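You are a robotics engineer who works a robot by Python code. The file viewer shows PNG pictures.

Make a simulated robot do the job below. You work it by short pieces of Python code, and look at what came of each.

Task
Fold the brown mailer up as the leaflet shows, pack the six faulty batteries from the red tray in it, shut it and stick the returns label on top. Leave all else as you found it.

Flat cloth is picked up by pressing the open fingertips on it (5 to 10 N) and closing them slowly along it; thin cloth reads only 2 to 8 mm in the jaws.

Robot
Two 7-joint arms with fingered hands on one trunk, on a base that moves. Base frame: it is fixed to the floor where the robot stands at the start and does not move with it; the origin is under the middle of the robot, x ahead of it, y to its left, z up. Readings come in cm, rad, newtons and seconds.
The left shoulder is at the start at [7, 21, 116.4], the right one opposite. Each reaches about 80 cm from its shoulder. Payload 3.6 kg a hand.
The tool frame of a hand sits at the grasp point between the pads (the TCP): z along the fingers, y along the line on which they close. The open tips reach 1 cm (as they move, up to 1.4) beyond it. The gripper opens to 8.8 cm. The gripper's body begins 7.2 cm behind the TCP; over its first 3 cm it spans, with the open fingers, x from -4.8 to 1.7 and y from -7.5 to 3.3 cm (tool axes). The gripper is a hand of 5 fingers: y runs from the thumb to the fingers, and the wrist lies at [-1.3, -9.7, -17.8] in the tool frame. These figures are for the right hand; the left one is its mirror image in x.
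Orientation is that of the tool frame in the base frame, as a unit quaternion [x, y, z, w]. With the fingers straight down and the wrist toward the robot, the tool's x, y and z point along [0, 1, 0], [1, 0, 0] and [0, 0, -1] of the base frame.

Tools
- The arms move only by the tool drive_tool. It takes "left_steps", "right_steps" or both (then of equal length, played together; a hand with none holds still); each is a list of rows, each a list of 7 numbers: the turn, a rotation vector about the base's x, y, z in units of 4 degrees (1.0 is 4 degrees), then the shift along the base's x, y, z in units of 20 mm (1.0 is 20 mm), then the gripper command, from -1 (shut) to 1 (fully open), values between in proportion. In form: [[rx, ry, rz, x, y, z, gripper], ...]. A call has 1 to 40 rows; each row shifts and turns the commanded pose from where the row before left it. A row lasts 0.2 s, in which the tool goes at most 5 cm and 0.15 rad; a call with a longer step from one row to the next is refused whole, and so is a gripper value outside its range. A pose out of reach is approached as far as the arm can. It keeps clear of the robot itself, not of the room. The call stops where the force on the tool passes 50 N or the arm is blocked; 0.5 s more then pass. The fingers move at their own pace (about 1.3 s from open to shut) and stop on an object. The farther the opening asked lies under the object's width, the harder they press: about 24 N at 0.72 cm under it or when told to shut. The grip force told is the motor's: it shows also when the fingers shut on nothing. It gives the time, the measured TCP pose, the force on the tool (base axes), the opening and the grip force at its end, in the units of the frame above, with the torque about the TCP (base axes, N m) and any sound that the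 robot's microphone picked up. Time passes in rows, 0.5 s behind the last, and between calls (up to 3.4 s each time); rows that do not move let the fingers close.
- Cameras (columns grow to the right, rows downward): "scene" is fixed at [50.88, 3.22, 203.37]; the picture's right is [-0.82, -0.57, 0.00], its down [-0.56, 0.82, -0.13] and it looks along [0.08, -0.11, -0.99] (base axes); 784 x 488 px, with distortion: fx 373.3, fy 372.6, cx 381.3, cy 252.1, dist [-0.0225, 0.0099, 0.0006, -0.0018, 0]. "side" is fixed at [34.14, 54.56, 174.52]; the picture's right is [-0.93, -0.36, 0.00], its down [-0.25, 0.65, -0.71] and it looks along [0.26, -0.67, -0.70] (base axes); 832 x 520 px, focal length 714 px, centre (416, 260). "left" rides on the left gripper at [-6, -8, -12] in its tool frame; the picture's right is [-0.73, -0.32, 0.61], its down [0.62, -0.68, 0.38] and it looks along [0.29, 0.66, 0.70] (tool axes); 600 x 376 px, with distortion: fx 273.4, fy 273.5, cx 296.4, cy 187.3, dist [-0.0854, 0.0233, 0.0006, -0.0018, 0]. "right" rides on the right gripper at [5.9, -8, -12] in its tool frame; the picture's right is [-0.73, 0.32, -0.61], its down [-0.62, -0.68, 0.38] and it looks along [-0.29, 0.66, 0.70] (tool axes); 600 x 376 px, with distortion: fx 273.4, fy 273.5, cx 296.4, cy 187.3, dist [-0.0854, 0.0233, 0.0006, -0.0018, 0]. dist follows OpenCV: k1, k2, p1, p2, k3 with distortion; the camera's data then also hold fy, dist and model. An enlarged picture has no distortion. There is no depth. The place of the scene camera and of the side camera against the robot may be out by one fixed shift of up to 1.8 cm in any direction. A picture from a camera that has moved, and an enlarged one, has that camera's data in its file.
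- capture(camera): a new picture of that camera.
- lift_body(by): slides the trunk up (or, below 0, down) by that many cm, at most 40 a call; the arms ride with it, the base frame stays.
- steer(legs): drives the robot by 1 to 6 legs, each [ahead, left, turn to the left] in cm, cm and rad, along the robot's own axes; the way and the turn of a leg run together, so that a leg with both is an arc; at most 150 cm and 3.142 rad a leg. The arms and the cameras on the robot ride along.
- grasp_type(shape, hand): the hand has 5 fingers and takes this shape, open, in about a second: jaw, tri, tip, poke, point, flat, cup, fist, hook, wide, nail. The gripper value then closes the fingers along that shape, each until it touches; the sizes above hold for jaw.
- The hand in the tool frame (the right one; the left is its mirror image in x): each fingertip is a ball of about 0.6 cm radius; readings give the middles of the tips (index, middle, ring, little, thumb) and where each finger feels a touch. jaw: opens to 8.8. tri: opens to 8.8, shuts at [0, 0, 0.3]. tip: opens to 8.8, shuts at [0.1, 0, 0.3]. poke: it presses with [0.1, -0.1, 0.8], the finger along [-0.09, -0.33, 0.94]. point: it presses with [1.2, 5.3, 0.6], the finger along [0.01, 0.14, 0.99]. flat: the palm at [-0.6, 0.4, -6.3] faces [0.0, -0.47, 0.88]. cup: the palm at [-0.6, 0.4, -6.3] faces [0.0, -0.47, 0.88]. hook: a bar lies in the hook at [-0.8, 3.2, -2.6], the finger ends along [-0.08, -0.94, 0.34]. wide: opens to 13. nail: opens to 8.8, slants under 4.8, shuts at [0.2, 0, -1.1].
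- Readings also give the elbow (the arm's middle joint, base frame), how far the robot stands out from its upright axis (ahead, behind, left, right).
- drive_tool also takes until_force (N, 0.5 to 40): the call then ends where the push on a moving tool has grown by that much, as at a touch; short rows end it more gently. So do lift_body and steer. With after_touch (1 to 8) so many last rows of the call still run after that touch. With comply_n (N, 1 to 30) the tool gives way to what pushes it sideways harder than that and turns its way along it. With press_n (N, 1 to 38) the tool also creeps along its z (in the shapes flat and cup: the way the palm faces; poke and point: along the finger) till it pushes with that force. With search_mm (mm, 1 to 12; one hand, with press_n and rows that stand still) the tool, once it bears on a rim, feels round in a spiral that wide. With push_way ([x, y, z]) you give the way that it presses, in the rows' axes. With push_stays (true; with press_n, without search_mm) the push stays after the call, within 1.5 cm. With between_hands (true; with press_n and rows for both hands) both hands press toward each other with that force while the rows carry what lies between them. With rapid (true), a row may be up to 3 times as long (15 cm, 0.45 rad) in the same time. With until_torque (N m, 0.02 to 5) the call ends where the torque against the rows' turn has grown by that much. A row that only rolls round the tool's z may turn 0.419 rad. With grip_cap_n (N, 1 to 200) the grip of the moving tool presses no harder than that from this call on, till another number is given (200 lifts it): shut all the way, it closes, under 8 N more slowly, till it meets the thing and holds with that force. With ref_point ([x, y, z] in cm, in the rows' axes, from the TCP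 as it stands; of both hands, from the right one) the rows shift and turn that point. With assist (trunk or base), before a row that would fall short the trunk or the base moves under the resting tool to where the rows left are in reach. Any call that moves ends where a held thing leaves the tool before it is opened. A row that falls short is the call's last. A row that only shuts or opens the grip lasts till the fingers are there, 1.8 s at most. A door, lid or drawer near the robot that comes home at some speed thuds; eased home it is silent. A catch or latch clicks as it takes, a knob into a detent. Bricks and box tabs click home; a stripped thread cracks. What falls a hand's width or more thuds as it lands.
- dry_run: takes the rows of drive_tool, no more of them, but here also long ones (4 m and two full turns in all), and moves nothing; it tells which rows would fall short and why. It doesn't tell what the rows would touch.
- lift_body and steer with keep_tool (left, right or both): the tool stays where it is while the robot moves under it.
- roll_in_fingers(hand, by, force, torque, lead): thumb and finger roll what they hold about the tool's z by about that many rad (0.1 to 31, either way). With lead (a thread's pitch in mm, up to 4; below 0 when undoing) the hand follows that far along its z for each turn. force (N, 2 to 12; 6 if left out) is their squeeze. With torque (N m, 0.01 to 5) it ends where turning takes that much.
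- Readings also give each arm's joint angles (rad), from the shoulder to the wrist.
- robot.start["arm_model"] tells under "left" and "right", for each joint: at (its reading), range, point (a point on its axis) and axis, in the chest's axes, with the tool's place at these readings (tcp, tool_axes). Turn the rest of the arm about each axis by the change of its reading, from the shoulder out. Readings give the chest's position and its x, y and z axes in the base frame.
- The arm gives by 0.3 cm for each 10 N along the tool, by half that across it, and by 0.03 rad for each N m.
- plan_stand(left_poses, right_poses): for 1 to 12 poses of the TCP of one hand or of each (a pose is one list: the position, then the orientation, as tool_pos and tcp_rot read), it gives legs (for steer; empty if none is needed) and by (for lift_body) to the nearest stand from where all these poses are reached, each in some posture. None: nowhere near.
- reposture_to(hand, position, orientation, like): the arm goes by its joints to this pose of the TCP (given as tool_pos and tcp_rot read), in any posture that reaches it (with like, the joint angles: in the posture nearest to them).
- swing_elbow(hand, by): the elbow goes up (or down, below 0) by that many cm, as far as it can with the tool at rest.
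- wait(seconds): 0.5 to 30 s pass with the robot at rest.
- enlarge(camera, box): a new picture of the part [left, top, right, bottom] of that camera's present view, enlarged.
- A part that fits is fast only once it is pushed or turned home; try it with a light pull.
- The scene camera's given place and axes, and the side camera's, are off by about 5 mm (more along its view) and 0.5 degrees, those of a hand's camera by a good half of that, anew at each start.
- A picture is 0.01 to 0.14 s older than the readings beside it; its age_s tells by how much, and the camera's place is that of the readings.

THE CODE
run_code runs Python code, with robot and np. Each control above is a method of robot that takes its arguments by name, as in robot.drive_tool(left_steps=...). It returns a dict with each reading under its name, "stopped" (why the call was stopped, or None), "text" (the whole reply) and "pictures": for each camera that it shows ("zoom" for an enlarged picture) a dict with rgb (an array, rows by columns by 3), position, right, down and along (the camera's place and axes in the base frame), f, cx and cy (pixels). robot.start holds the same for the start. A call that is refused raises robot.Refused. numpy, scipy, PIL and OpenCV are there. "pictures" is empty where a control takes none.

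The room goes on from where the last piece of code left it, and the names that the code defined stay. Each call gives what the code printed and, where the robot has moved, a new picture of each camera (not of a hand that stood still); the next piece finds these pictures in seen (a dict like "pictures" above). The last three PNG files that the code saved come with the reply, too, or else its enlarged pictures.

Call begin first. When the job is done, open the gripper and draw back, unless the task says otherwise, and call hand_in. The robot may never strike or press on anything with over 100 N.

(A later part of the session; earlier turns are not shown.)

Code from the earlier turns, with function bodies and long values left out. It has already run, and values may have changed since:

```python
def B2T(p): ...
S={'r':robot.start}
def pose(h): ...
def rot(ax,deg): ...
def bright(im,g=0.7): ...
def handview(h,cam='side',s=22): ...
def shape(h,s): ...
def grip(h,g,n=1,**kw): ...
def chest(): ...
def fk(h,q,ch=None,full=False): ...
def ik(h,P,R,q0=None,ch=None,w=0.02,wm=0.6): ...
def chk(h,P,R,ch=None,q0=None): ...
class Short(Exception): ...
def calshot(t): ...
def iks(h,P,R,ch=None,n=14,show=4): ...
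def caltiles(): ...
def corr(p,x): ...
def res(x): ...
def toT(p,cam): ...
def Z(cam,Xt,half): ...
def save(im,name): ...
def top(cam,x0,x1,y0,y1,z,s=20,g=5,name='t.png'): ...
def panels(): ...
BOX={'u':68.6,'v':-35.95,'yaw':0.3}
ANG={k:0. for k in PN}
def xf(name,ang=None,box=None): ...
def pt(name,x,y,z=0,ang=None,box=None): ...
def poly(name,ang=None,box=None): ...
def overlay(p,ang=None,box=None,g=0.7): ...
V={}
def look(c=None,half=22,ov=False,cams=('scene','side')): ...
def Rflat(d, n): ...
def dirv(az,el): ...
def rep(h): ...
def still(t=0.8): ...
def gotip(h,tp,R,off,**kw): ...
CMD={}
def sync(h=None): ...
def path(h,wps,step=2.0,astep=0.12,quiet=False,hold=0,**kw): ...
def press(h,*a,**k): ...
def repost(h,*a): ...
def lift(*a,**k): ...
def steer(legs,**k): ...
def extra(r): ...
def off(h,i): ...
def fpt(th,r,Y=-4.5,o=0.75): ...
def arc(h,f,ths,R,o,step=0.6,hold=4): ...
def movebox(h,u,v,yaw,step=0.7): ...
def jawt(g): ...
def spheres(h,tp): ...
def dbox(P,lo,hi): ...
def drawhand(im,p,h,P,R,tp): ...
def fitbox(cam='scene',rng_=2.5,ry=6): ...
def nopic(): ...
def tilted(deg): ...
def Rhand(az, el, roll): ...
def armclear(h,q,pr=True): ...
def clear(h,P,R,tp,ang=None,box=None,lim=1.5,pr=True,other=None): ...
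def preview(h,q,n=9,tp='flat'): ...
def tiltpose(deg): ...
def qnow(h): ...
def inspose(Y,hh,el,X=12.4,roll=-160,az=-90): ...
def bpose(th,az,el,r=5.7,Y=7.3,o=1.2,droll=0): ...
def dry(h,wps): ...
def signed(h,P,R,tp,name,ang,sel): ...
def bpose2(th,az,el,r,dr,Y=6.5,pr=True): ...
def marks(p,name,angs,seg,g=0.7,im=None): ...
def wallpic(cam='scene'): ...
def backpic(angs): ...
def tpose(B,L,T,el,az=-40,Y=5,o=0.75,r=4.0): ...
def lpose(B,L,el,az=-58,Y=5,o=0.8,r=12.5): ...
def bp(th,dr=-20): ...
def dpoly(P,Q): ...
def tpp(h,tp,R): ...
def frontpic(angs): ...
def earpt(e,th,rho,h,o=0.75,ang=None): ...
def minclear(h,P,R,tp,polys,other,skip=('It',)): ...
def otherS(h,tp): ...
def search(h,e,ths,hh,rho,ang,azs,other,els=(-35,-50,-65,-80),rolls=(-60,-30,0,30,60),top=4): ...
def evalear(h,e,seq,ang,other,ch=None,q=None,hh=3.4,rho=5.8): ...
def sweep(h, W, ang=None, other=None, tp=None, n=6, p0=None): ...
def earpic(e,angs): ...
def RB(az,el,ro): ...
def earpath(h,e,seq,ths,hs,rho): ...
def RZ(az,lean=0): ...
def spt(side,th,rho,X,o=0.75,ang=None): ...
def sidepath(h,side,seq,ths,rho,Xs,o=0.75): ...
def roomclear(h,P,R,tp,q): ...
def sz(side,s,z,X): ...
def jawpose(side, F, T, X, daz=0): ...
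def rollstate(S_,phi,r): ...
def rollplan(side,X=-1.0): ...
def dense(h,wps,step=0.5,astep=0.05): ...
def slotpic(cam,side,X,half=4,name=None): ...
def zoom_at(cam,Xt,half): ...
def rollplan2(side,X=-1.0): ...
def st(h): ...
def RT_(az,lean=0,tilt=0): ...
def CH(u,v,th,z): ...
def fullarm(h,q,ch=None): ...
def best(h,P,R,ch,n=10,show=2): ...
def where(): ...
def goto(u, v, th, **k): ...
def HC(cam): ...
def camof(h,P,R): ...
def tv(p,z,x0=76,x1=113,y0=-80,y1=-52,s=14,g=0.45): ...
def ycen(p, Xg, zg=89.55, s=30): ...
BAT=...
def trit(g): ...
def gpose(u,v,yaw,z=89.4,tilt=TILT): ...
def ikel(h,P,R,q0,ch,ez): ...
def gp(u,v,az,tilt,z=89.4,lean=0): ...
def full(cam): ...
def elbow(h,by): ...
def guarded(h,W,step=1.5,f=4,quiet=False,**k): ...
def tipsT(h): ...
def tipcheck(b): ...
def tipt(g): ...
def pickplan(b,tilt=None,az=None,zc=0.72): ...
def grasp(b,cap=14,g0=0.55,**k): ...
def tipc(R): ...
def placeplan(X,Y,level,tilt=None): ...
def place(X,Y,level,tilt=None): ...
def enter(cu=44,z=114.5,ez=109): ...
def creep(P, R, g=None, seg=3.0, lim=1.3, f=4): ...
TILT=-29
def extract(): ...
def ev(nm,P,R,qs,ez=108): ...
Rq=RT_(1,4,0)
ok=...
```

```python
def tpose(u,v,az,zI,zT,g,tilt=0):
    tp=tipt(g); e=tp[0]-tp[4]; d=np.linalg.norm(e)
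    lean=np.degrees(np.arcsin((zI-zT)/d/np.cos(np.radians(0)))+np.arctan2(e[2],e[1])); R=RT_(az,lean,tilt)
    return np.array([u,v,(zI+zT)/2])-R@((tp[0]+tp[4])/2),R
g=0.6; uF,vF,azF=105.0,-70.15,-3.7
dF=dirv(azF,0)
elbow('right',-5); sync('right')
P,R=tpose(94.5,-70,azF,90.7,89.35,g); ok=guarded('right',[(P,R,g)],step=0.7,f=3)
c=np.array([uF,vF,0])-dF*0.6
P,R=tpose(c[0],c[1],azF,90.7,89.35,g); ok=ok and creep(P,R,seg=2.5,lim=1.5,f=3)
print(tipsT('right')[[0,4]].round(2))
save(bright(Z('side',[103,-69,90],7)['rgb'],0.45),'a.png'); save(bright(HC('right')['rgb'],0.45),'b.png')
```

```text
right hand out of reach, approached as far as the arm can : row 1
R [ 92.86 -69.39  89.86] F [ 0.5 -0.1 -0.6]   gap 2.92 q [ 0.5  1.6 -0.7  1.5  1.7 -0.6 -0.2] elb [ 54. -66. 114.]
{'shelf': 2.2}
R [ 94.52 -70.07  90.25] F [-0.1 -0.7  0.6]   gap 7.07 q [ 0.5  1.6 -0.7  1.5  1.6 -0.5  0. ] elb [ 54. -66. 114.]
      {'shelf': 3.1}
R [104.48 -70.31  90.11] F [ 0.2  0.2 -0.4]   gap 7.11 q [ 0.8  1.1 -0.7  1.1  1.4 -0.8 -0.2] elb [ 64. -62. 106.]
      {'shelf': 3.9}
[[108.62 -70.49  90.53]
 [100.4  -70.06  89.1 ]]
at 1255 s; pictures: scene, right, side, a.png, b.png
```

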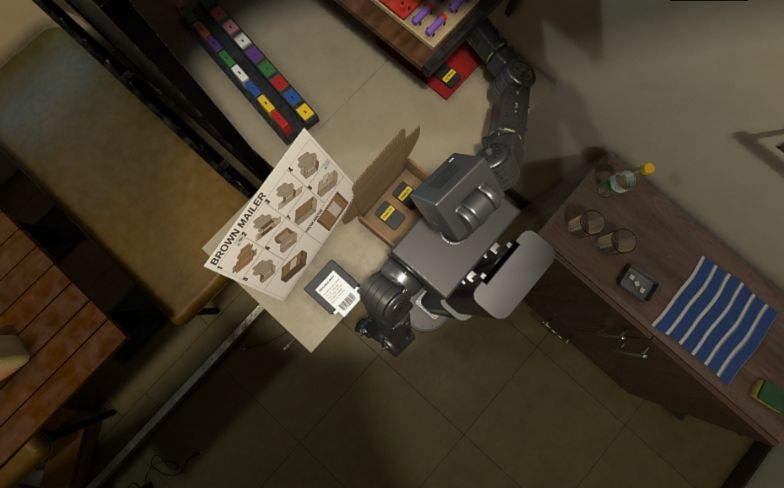

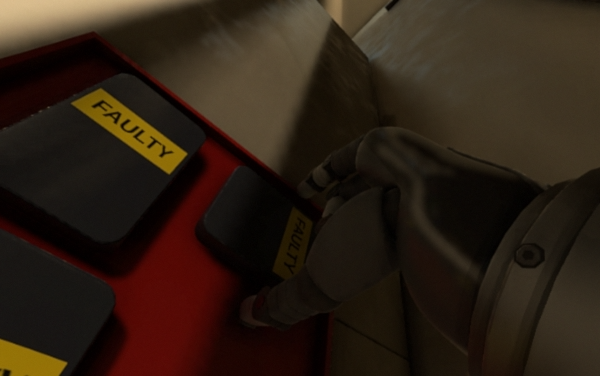

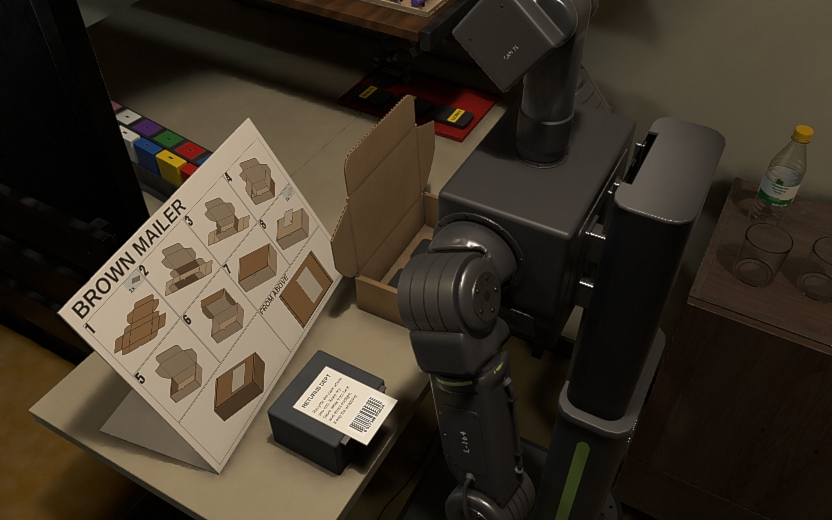

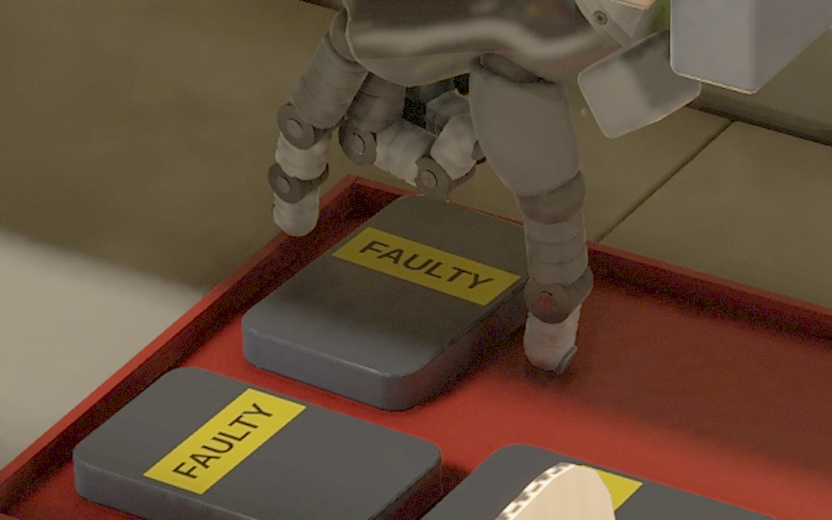

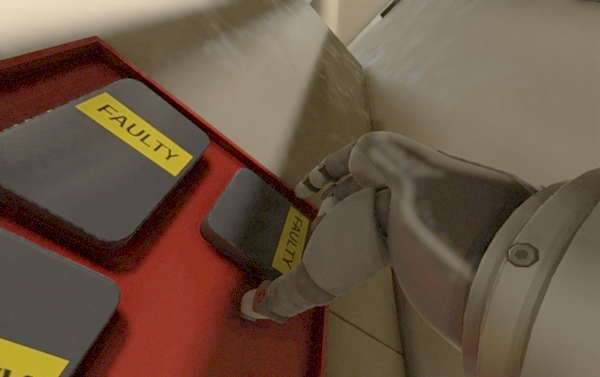

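```python
c=np.array([uF,vF,0])-dF*0.7
P,R=tpose(c[0],c[1],azF,90.0,89.4,g); ok=guarded('right',[(P,R,g)],step=0.2,f=2.5,astep=0.02); print(tipsT('right')[[0,4]].round(2))
c=c-dF*1.2; P,R=tpose(c[0],c[1],azF,90.0,89.4,g); ok=guarded('right',[(P,R,g)],step=0.25,f=3.5,astep=0.02)
c=c-dF*0.9; P,R=tpose(c[0],c[1],azF,89.55,89.4,g); ok=ok and guarded('right',[(P,R,g)],step=0.25,f=3.5,astep=0.02)
c=c-dF*1.2; P,R=tpose(c[0],c[1],azF,89.5,89.4,g); ok=ok and guarded('right',[(P,R,g)],step=0.3,f=3.5,astep=0.02)
c=c+dF*0.7; P,R=tpose(c[0],c[1],azF,89.5,89.4,g); ok=ok and guarded('right',[(P,R,g)],step=0.3,f=3.5,astep=0.02)
print(tipsT('right')[[0,4]].round(2))
V['sd']=Z('side',[101,-69,90],7); save(bright(V['sd']['rgb'],0.45),'a.png'); save(tv(V['sd'],89.65,94,110,-78,-62,30),'b.png')
```

```text
R [104.36 -70.3   89.87] F [0.7 0.7 0. ]   gap 7.11 q [ 0.9  1.1 -0.7  1.   1.3 -0.9 -0.2] elb [ 65. -61. 106.]
      {'shelf': 3.1}
[[108.52 -70.47  89.91]
 [100.21 -70.05  89.24]]
R [103.25 -70.23  89.9 ] F [ 0.3 -0.3 -0.7]   touch I gap 7.12 q [ 0.9  1.1 -0.7  1.1  1.3 -0.9 -0.2] elb [ 64. -62. 106.]
      {'shelf': 3.2}
R [102.21 -70.18  89.59] F [ 0.9  0.  -0.5]   touch I gap 7.01 q [ 0.9  1.1 -0.7  1.1  1.3 -0.9 -0.2] elb [ 64. -62. 106.]
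      {'shelf': 2.7}
R [101.17 -69.94  89.64] F [ 1.  -0.1  0. ]   gap 7.01 q [ 0.8  1.2 -0.7  1.1  1.3 -0.9 -0.1] elb [ 63. -63. 107.]
      {'shelf': 2.7}
R [101.66 -70.2   89.59] F [ 0.2 -0.1  0.9]   gap 7.01 q [ 0.9  1.2 -0.7  1.1  1.3 -1.  -0.1] elb [ 64. -63. 107.]
      {'shelf': 2.7}
[[105.77 -70.4   89.42]
 [ 97.48 -69.96  89.23]]
at 1262 s; pictures: scene, right, side, a.png, b.png
```

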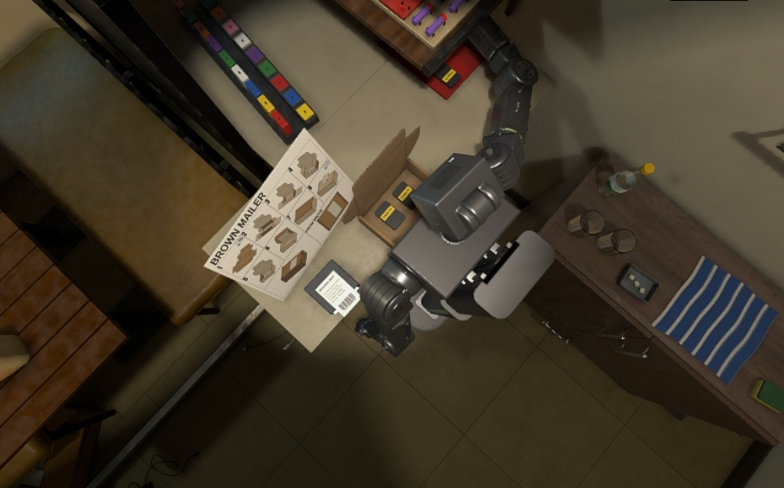

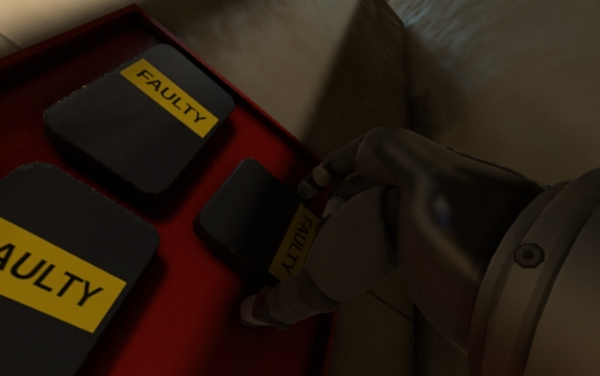

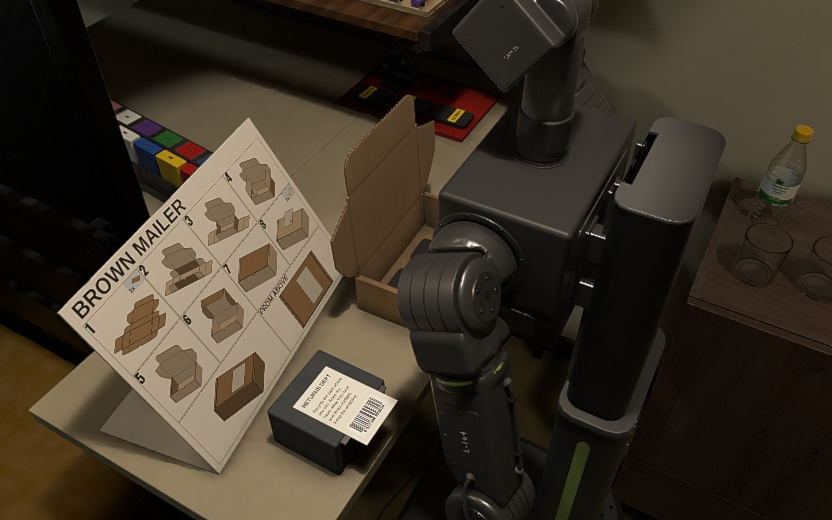

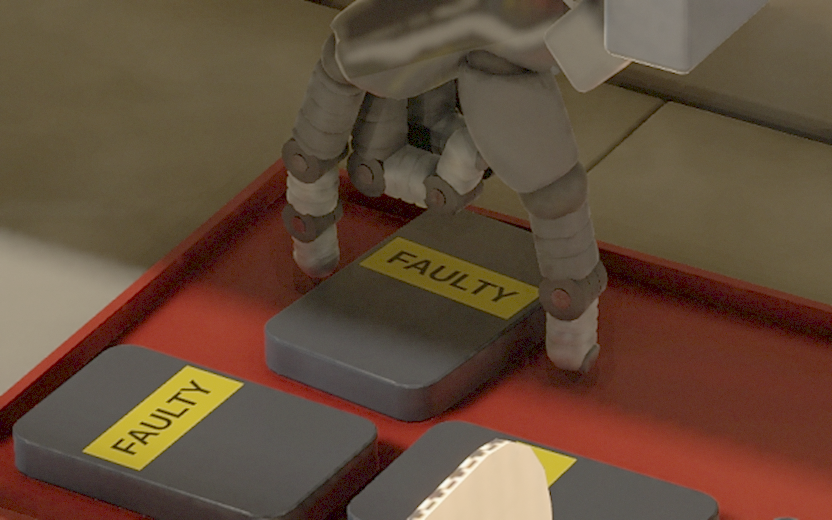

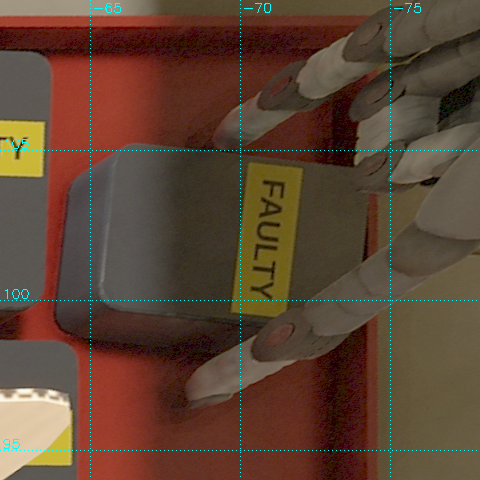

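```python
X,az,_=ycen(V['sd'],(102,-70.9),89.65); print(X,az,_)
BAT['FR']=(102.1,-69.8,-96.5)
P,R=pickplan(BAT['FR'],tilt=-12)
guarded('right',[(P+[0,0,0.5],R,0.55)],step=0.5,f=3,astep=0.06)
if grasp(BAT['FR'],tilt=-12):
    sync('right'); P1,R1=CMD['right']
    path('right',[(P1+[0,0,1.3],R1,None)],step=0.3,hold=5,until_force=6); print(S['r']['right_wrist_torque'],fullarm('right',qnow('right')))
save(bright(Z('side',P+[0,0,1],8)['rgb'],0.45),'a.png')
```

```text
[101.99706573 -70.90798391  89.65      ] -6.788971 [1.86 5.05]
R [102.12 -69.91  89.48] F [ 0.5 -1.2 -0.5]   gap 6.81 q [ 0.9  1.2 -0.8  1.2  1.  -1.   0.1] elb [ 63. -62. 107.]
      {'shelf': 2.9}
R [102.12 -69.93  89.79] F [0.8 0.2 0. ]   gap 6.81 q [ 0.9  1.2 -0.8  1.2  1.  -1.   0.1] elb [ 63. -62. 107.]
      {'shelf': 2.6}
STOPPED: stopped in row 4 (right hand): the force on the tool changed by as much as was asked; the commanded pose now l
R [102.14 -69.98  89.36] F [0.8 0.1 0.5]   touch T gap 6.81 q [ 0.9  1.2 -0.8  1.2  1.  -1.   0.1] elb [ 64. -62. 107.]
      {'shelf': 2.9}
tips [[0.34, 4.08, 0.89], [0.13, -4.08, 0.8]]
R [102.08 -69.91  89.41] F [ 0.2 -0.3  1.9]  mean [-0.18  0.02  1.53]  touch IT gap 5.03 q [ 0.9  1.2 -0.8  1.2  1.  -1.   0.1] elb [ 64. -62. 107.]
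tips [[0.19, 3.03, 0.9], [0.08, -3.28, 0.89]] 13.8
R [102.35 -69.88  90.72] F [-0.5 -0.5 -1.3]  mean [-0.06  0.02 -0.98]  touch IT gap 5.03 q [ 0.9  1.2 -0.8  1.2  1.  -1.   0.1] elb [ 64. -62. 107.]
[0.02, 0.02, 0.02] {'shelf': 1.7}
at 1272 s; pictures: scene, right, side, a.png
```

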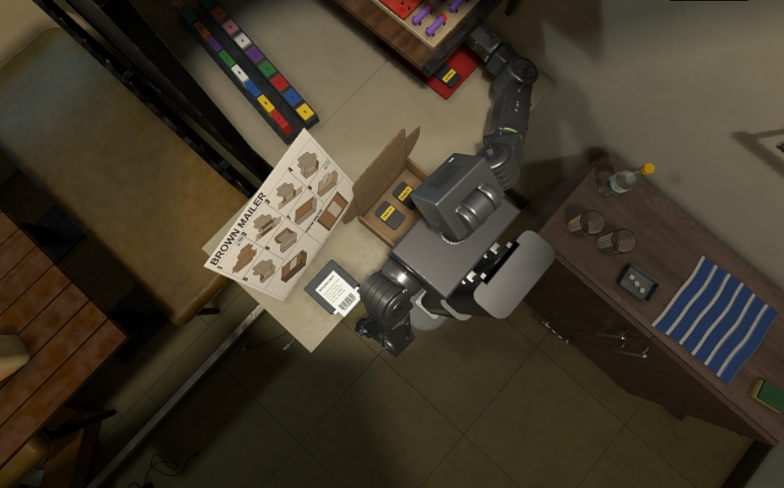

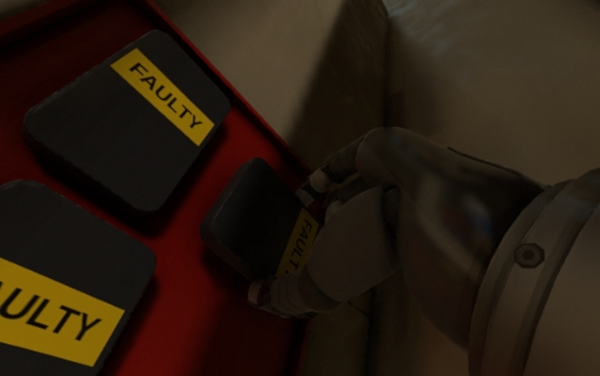

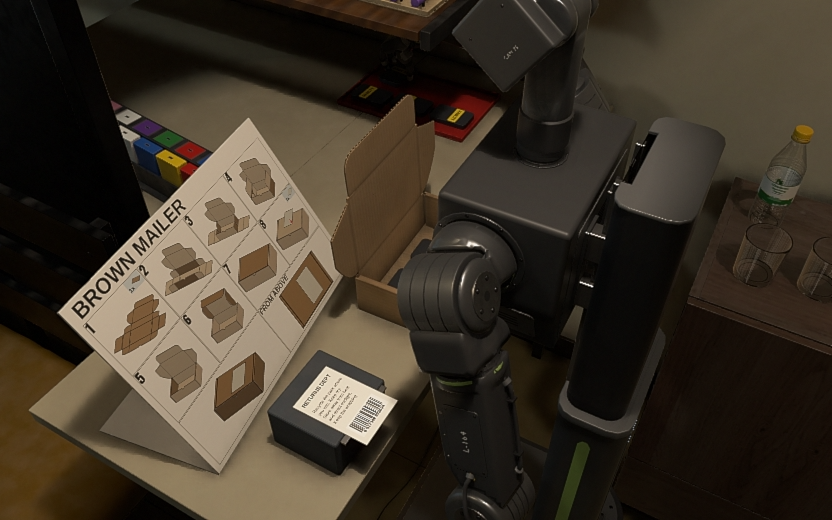

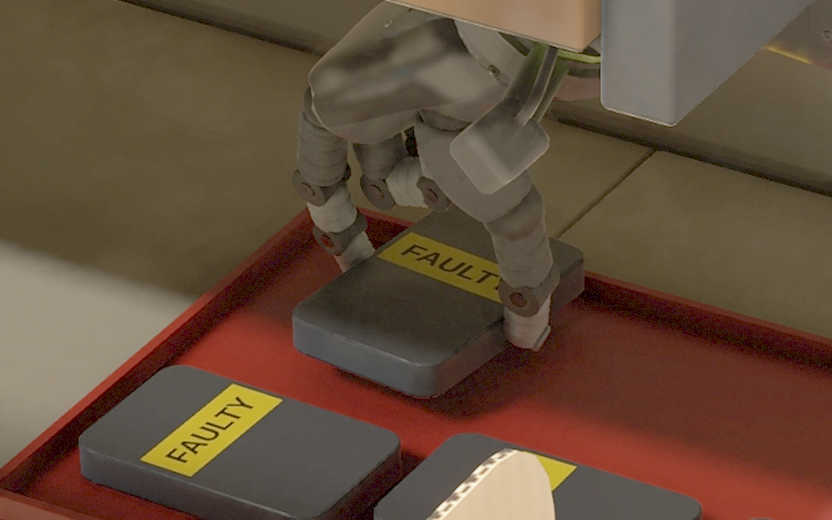

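```python
Re=RT_(-3,11,-12)
ok=guarded('right',[(np.array([101,-70.3,91.3]),Re,None)],step=0.6,f=4,astep=0.05)
ok=ok and creep(np.array([86,-70.5,91.3]),Re,lim=1.2,f=4) and guarded('right',[(np.array([74,-70,91.5]),Re,None)],step=1.5,f=4)
if ok:
    path('right',[(np.array([72,-66,92.5]),RT_(20,3,-12),None),(np.array([70,-58,92.5]),RT_(80,0.8,-12),None)],step=1.2,astep=0.1)
    lift(128-chest()[0][2],keep_tool='right'); u,v,t=where(); goto(28,v,t,keep_tool='right'); rep('right'); sync('right')
    W,P,R=placeplan(1.2,4.2,1,tilt=-12); sweep('right',W+[(P,R,None)],tp=tipt(0.55)); dry('right',W)
save(bright(Z('side',pose('right')[0],8)['rgb'],0.6),'a.png')
```

```text
R [101.   -70.39  91.23] F [-0.3  0.4 -1. ]   touch IT gap 5.03 q [ 0.7  1.3 -0.7  1.4  1.1 -0.7  0.2] elb [ 59. -64. 109.]
      {'shelf': 2.7}
R [ 86.05 -70.39  91.38] F [ 0.8  0.8 -0.5]   touch IT gap 4.74 q [ 0.6  1.9 -1.1  1.9  0.8 -0.3  0.8] elb [ 48. -65. 122.]
      {}
R [ 74.19 -69.91  91.5 ] F [ 0.2  0.4 -1.1]   touch IT gap 4.73 q [ 0.9  2.2 -1.6  2.1  0.6 -0.1  0.9] elb [ 38. -61. 124.]
R [ 70.13 -57.98  92.44] F [ 0.4 -0.2 -2.2]   touch IT gap 4.73 q [ 0.2  2.3 -1.1  2.1  0.   0.8  0.6] elb [ 49. -60. 133.]
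chest [ 44.1 -14.3 127.9]
chest [ 28.1 -14.2 127.9] [26.14, -17.43, -0.132]
at [ 28.2 -13.8   0. ]
R [ 70.19 -58.22  92.39] F [-0.1  0.3 -0.3]   touch IT gap 4.73 q [ 0.1  1.4 -0.5  1.5 -1.   1.   1.3] elb [ 39. -65. 121.]
 seg 0 
 seg 1 
 seg 2 
 seg 3 
every row is in reach
right fingertips at the last pose, as now bent (base frame): [[64.7, -18.8, 90.9], [64.0, -22.0, 96.2], [65.4, -22.4, 97.0], [66.2, -22.5, 97.6], [64.1, -25.1, 90.9]]
at 1299 s; pictures: scene, right, left, side, a.png
```

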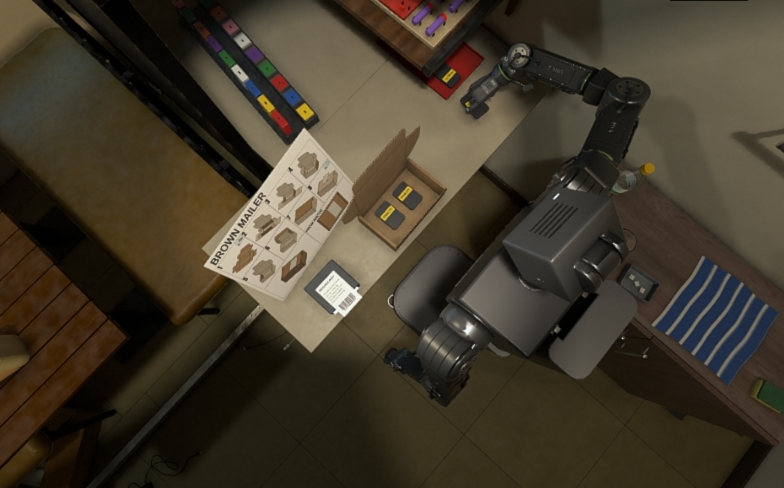

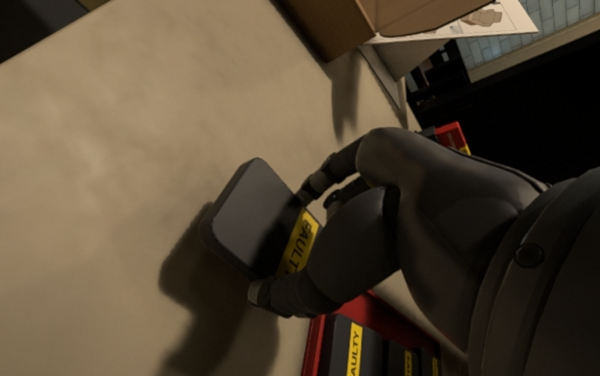

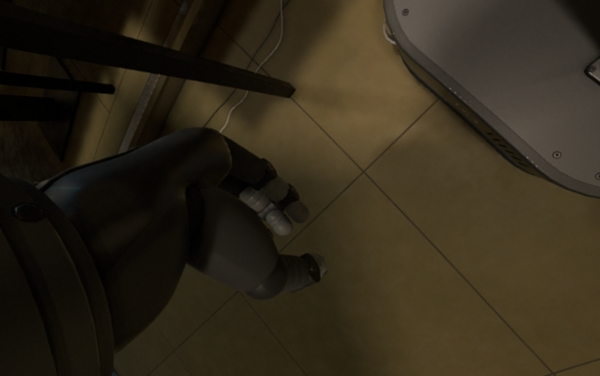

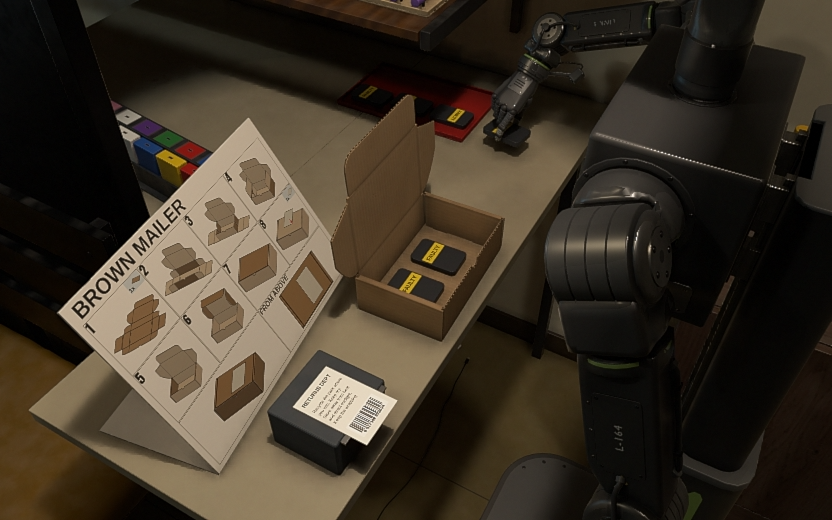

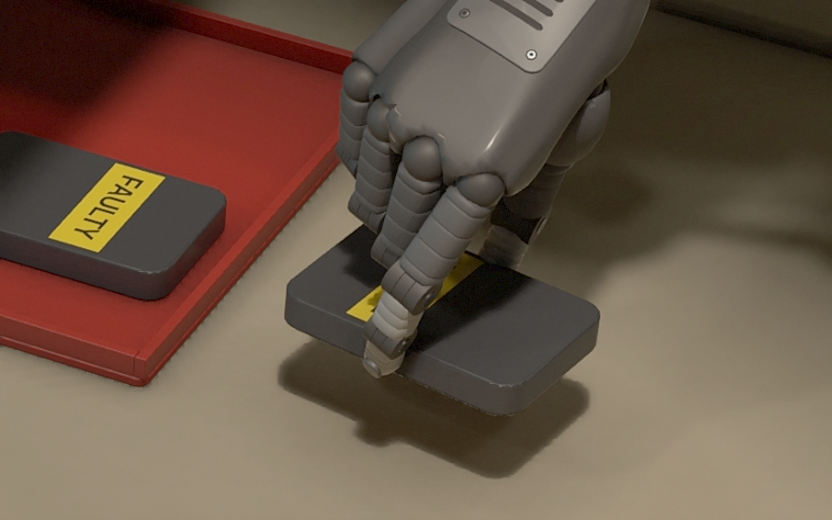

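```python
print(place(1.2,4.2,1,tilt=-12))
look(half=14,ov=False,cams=('scene',))
V['sd']=Z('side',[94,-62,89],15); V['sc']=Z('scene',[86,-62,89],10)
save(np.hstack([tv(V[k],89.65,76,113,-78,-52) for k in ('sc','sd')]),'b.png')
print(ycen(V['sc'],(83.4,-62),89.65),ycen(V['sd'],(83.4,-62),89.65))
```

```text
R [ 66.6  -13.03  98.27] F [-0.1  0.5 -1.4]   touch IT gap 4.73 q [ 0.6  0.5 -1.   2.1 -2.2  1.3  2.7] elb [ 53. -49. 107.]
R [ 66.51 -13.01  91.07] F [-0.4 -0.1 -1.1]   touch IT gap 4.73 q [ 0.5  0.5 -1.   2.  -2.3  1.1  2.6] elb [ 51. -49. 105.]
STOPPED: stopped in row 5 (right hand): the force on the tool changed by as much as was asked; the commanded pose now l
R [ 66.53 -12.97  90.5 ] F [-0.1  0.1  0.2]   touch IT gap 4.73 q [ 0.5  0.5 -1.   2.  -2.3  1.1  2.6] elb [ 50. -49. 105.]
tip height over floor 2.15
R [ 66.48 -13.01  92.58] F [-0.4 -0.7 -0.5]   gap 6.45 q [ 0.6  0.5 -1.   2.  -2.3  1.1  2.6] elb [ 51. -49. 105.]
R [ 69.91 -57.94  93.86] F [-0.5  0.3 -0.3]   gap 6.76 q [ 0.1  1.6 -0.6  1.6 -0.6  0.8  0.7] elb [ 38. -66. 126.]
True
(array([ 83.52969615, -61.99448853,  89.65      ]), np.float32(90.68207), array([1.84, 5.04])) (array([ 83.50324707, -61.91451111,  89.65      ]), np.float32(90.56171), array([1.87, 5.08]))
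at 1324 s; pictures: scene, right, side, scene_z.png, b.png
```

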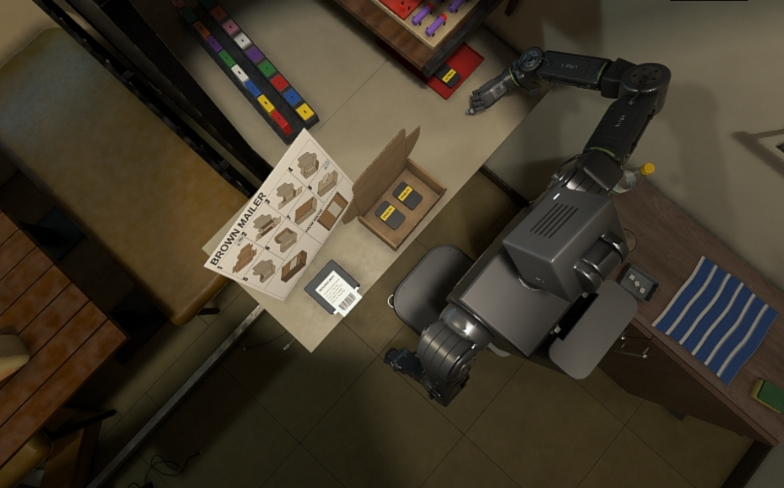

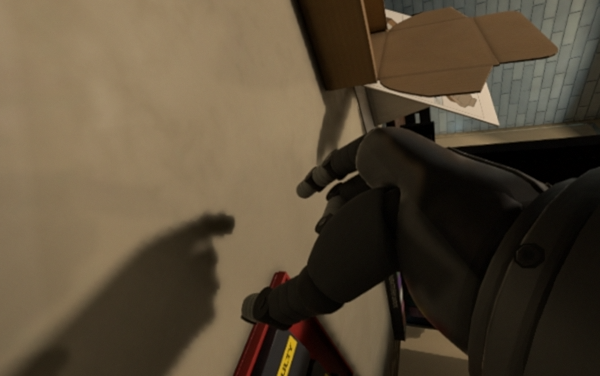

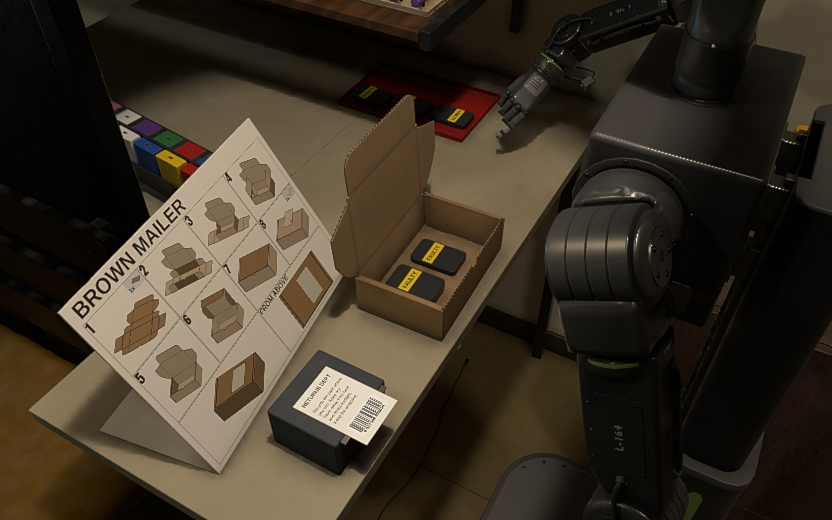

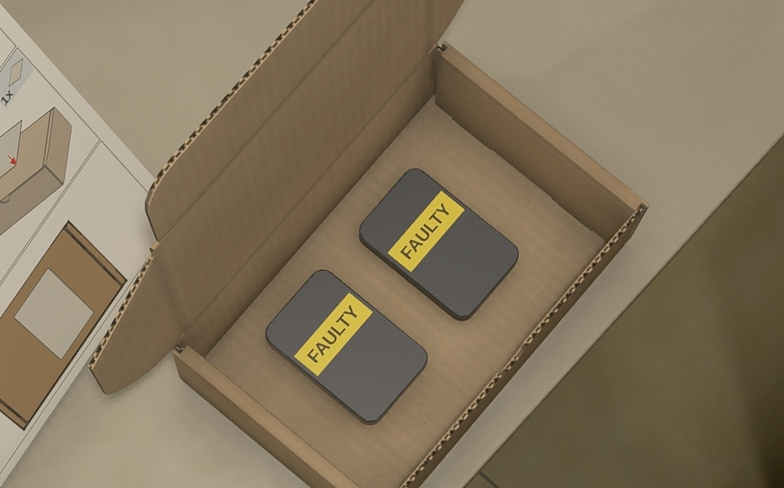

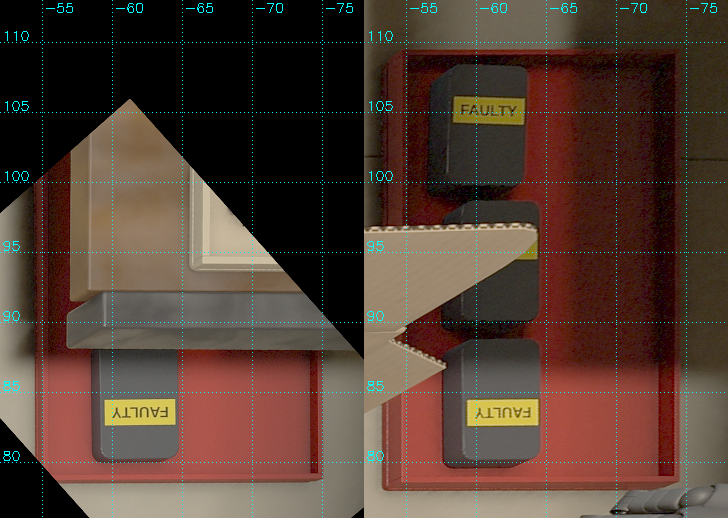

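```python
BAT['NR']=(84.6,-61.95,0.6); BAT['MR']=(94.35,-61.9,0.5)
enter(cu=40,z=117,ez=116)
P,R=pickplan(BAT['NR'])
ok=guarded('right',[(np.array([75,P[1],P[2]+1.6]),R,0.55)]) and creep(P+[0,0,1.5],R,seg=5)
ok=ok and grasp(BAT['NR'])
if ok:
    sync('right'); P1,R1=CMD['right']
    path('right',[(P1+[0,0,1.5],R1,None)],step=0.3,hold=4,until_force=6)
    ok=extract()
save(bright(Z('side',pose('right')[0],8)['rgb'],0.6),'a.png'); print(ok)
```

```text
chest [ 39.9 -14.1 127.9] [37.32, -18.93, -0.129]
at [ 39.5 -13.9   0.2]
chest [ 39.8 -14.1 117.2]
R [ 69.96 -57.99  93.93] F [ 0.5 -0.1  0.8]   gap 6.76 q [ 1.6  2.1 -1.8  2.  -0.9  1.1  1. ] elb [ 34. -63. 115.]
{}
R [ 74.92 -62.    90.82] F [ 0.1 -0.1 -0.8]   gap 6.76 q [ 1.7  1.9 -1.9  1.7 -0.8  1.1  0.9] elb [ 40. -65. 116.]
R [ 84.58 -62.04  90.66] F [-0.4 -0.1  0.3]   gap 6.76 q [ 1.6  1.6 -2.   1.4 -0.7  1.   0.9] elb [ 50. -65. 116.]
      {'shelf': 3.9}
R [ 84.42 -61.94  89.78] F [-0.6 -0.1  0. ]   gap 6.76 q [ 1.6  1.6 -2.   1.4 -0.6  1.   0.9] elb [ 50. -66. 116.]
      {'shelf': 4.6}
STOPPED: stopped in row 4 (right hand): the force on the tool changed by as much as was asked; the commanded pose now l
R [ 84.62 -62.02  89.31] F [-0.7 -0.1  1.7]   touch T gap 6.7 q [ 1.6  1.5 -2.   1.4 -0.6  1.   0.8] elb [ 50. -66. 116.]
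tips [[0.17, 3.87, 0.74], [0.13, -4.22, 0.82]]
R [ 84.62 -62.04  89.34] F [-0.3 -0.4  1.5]  mean [-0.21 -0.33  2.5 ]  touch IT gap 5.22 q [ 1.6  1.5 -2.   1.4 -0.6  1.   0.8] elb [ 50. -66. 116.]
tips [[0.22, 2.99, 0.83], [0.25, -3.25, 0.87]] 13.8
R [ 84.47 -62.    90.78] F [ 0.7 -0.1 -1.8]  mean [ 0.25  0.19 -1.11]  touch IT gap 5.22 q [ 1.6  1.6 -1.9  1.4 -0.7  1.   0.9] elb [ 50. -66. 116.]
R [ 73.03 -62.07  90.82] F [-0.6 -0.3 -0.5]   touch IT gap 5.22 q [ 1.6  1.9 -1.9  1.8 -0.8  1.1  0.9] elb [ 38. -65. 116.]
R [ 69.81 -56.98  92.56] F [-0.5 -0.7 -1.6]   touch IT gap 5.22 q [ 1.5  2.1 -1.8  2.  -0.9  1.   1. ] elb [ 34. -63. 116.]
chest [ 39.7 -14.1 127.8]
chest [ 28.6 -14.2 127.7] [26.27, -17.28, -0.129]
at [ 28.3 -13.7   0.2]
R [ 69.97 -56.96  92.39] F [ 0.1  0.5 -1.6]   touch IT gap 5.22 q [ 1.7  1.5 -2.3  1.6 -0.5  0.7  0.7] elb [ 39. -66. 127.]
True
at 1361 s; pictures: scene, right, left, side, a.png
```

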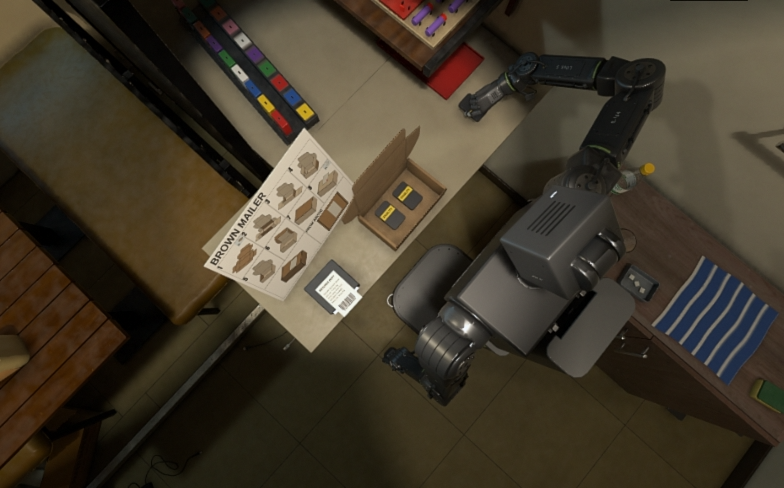

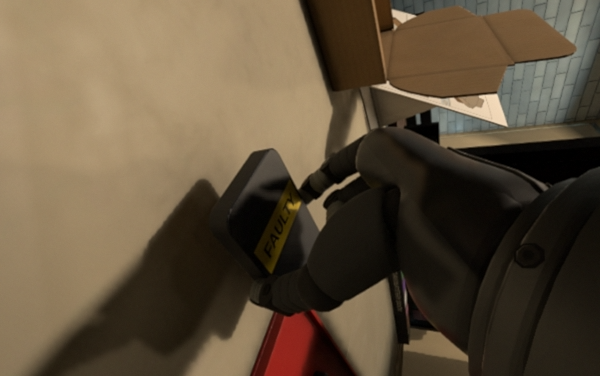

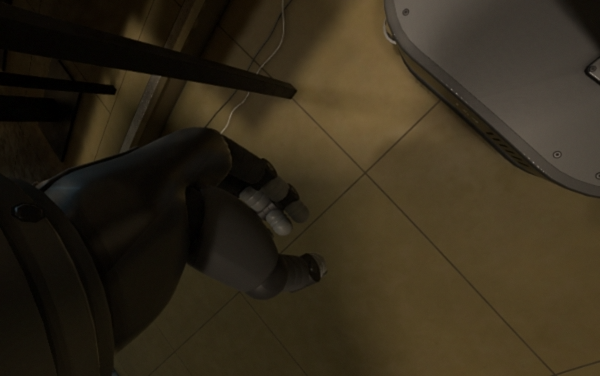

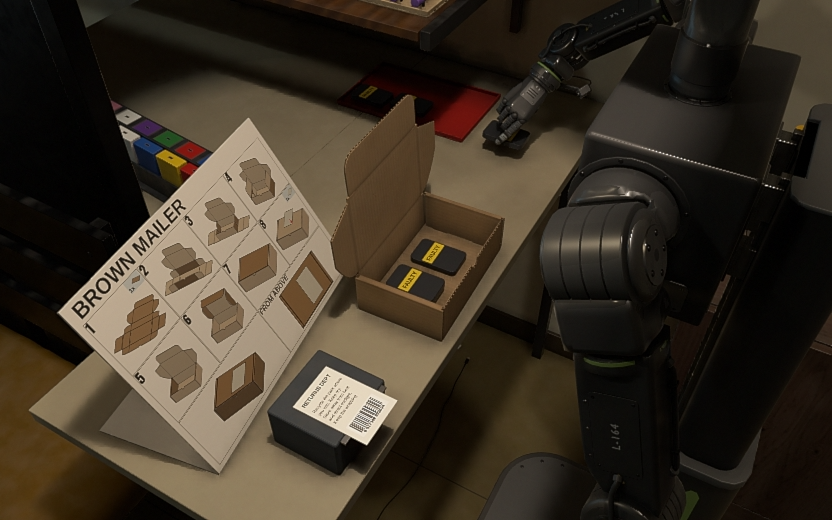

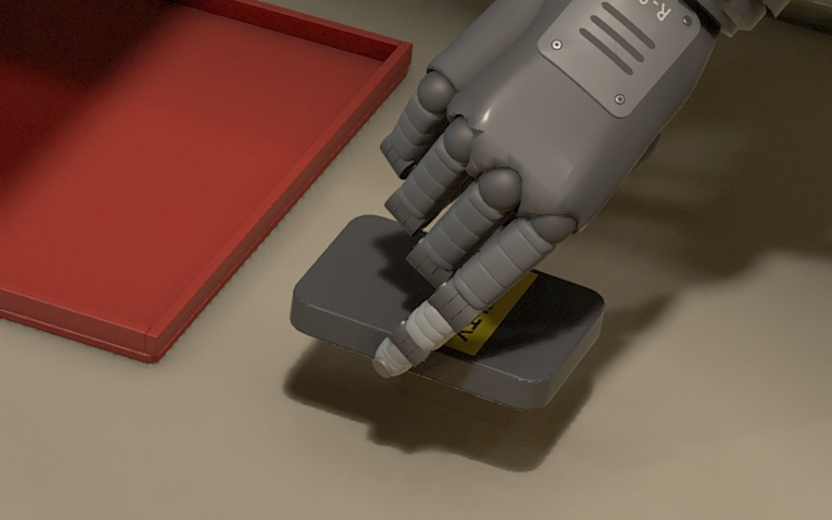

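```python
import inspect
print(pose('right'), where(), TILT, BAT, BOX, ANG)
```

```text
(array([ 69.9453205 , -56.95951755,  92.41      ]), array([[-8.71951399e-01, -1.23353842e-04,  4.89592424e-01],
       [ 8.68662328e-03,  9.99838659e-01,  1.57225620e-02],
       [-4.89515372e-01,  1.79622149e-02, -8.71809646e-01]])) (np.float64(28.325722744870212), np.float64(-13.670780189175105), np.float64(0.17188733853924712)) -29 {'NL': (84.5, -60.8, 3.1), 'ML': (94.35, -60.55, 0.8), 'FL': (104.05, -60.85, -1.9), 'NR': (84.6, -61.95, 0.6), 'MR': (94.35, -61.9, 0.5), 'FR': (102.1, -69.8, -96.5)} {'u': 65.7, 'v': -17.6, 'yaw': 1.0} {'base': 0.0, 'F': 89.5, 'B': 89, 'L': -3, 'T': -1, 'Fel': 90, 'Bel': 91, 'Dl': 4, 'Sl': 90, 'Pl': 90, 'Il': 90, 'Fer': 90, 'Ber': 90, 'Dr': 2, 'Sr': 90, 'Pr': 90, 'Ir': 90}
at 1361 s; pictures: none, as the robot has not moved
```

```python
print(place(1.2,-4.2,1)); rep('right')
```

```text
R [ 66.86 -21.83  98.2 ] F [ 0.6  0.6 -0.7]   touch IT gap 5.19 q [ 1.   1.  -1.5  2.4 -2.4  0.8  2.9] elb [ 51. -60. 117.]
R [ 66.9  -21.76  91.08] F [ 0.3  0.1 -1.5]   touch IT gap 5.19 q [ 0.6  0.9 -1.3  2.2 -2.5  0.7  2.7] elb [ 48. -58. 111.]
STOPPED: stopped in row 5 (right hand): the force on the tool changed by as much as was asked; the commanded pose now l
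R [ 67.07 -21.79  90.48] F [0.  0.  0.8]   touch IT gap 5.19 q [ 0.5  0.9 -1.2  2.2 -2.5  0.7  2.6] elb [ 46. -58. 110.]
tip height over floor 2.04
R [ 66.81 -21.64  92.57] F [ 0.6 -0.1 -0.1]   gap 6.74 q [ 0.5  0.9 -1.1  2.3 -2.5  0.8  2.6] elb [ 46. -58. 110.]
R [ 69.91 -57.91  94.16] F [ 0.1  0.8 -0.1]   gap 6.97 q [ 0.5  1.6 -1.1  1.6 -0.5  0.8  0.7] elb [ 38. -66. 126.]
True
R [ 69.91 -57.91  94.16] F [ 0.1  0.8 -0.1]   gap 6.97 q [ 0.5  1.6 -1.1  1.6 -0.5  0.8  0.7] elb [ 38. -66. 126.]
at 1382 s; pictures: scene, right, side
```

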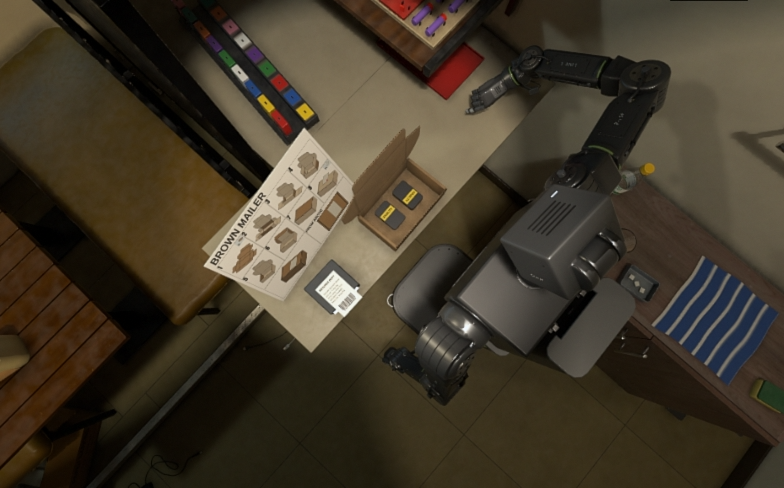

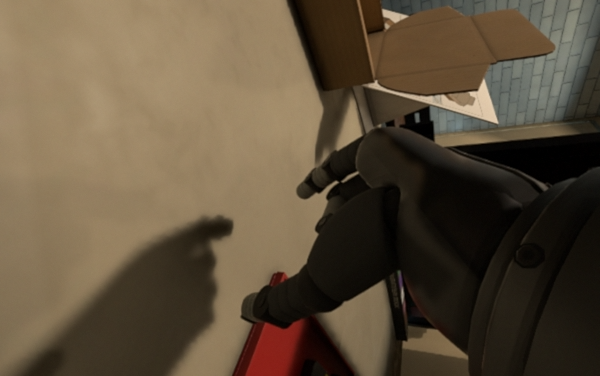

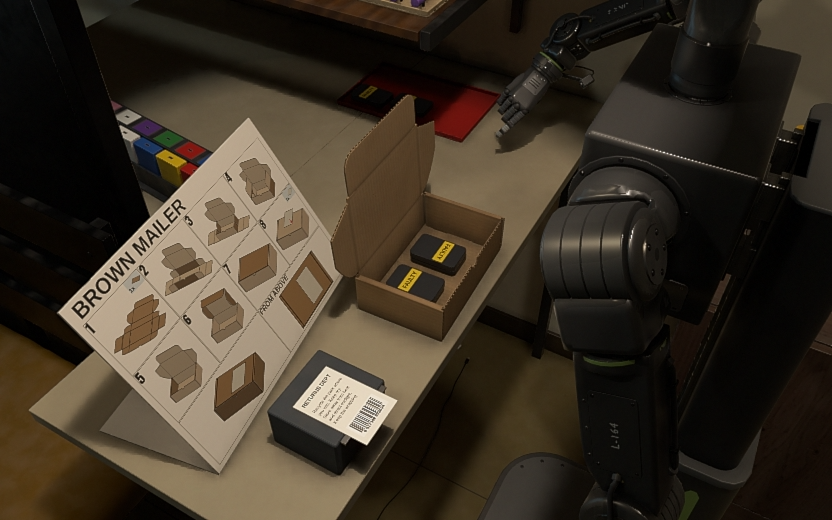

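```python
enter(); print(qnow('right').round(2))
P,R=pickplan(BAT['MR'])
ok=guarded('right',[(np.array([76,P[1],P[2]+1.5]),R,0.55)]) and creep(P+[0,0,1.2],R)
print(ok)
```

```text
chest [ 44.5 -14.2 127.8] [42.47, -19.38, -0.13]
at [ 44.7 -13.6   0.1]
chest [ 44.4 -14.2 114.5]
R [ 70.19 -57.89  94.26] F [ 0.3 -0.9  0.6]   gap 6.97 q [ 1.9  2.3 -1.8  2.1 -1.   1.3  1.2] elb [ 35. -60. 109.]
{}
[ 1.86  2.29 -1.82  2.09 -0.99  1.34  1.17]
R [ 75.97 -61.88  90.63] F [-0.5  0.1 -0.3]   gap 6.97 q [ 1.7  2.  -1.9  1.8 -0.9  1.2  1. ] elb [ 41. -64. 113.]
R [ 91.78 -61.83  90.35] F [-0.  -0.6  0.4]   gap 6.97 q [ 0.4  1.4 -0.5  1.4 -0.9  1.2  1. ] elb [ 56. -65. 111.]
{'shelf': 2.9}
R [ 94.27 -61.83  90.39] F [-1.3  0.5  0.5]   gap 6.97 q [ 0.6  1.3 -0.5  1.3 -1.   1.3  1.1] elb [ 58. -64. 108.]
      {'shelf': 3.0}
True
at 1410 s; pictures: scene, right, left, side
```

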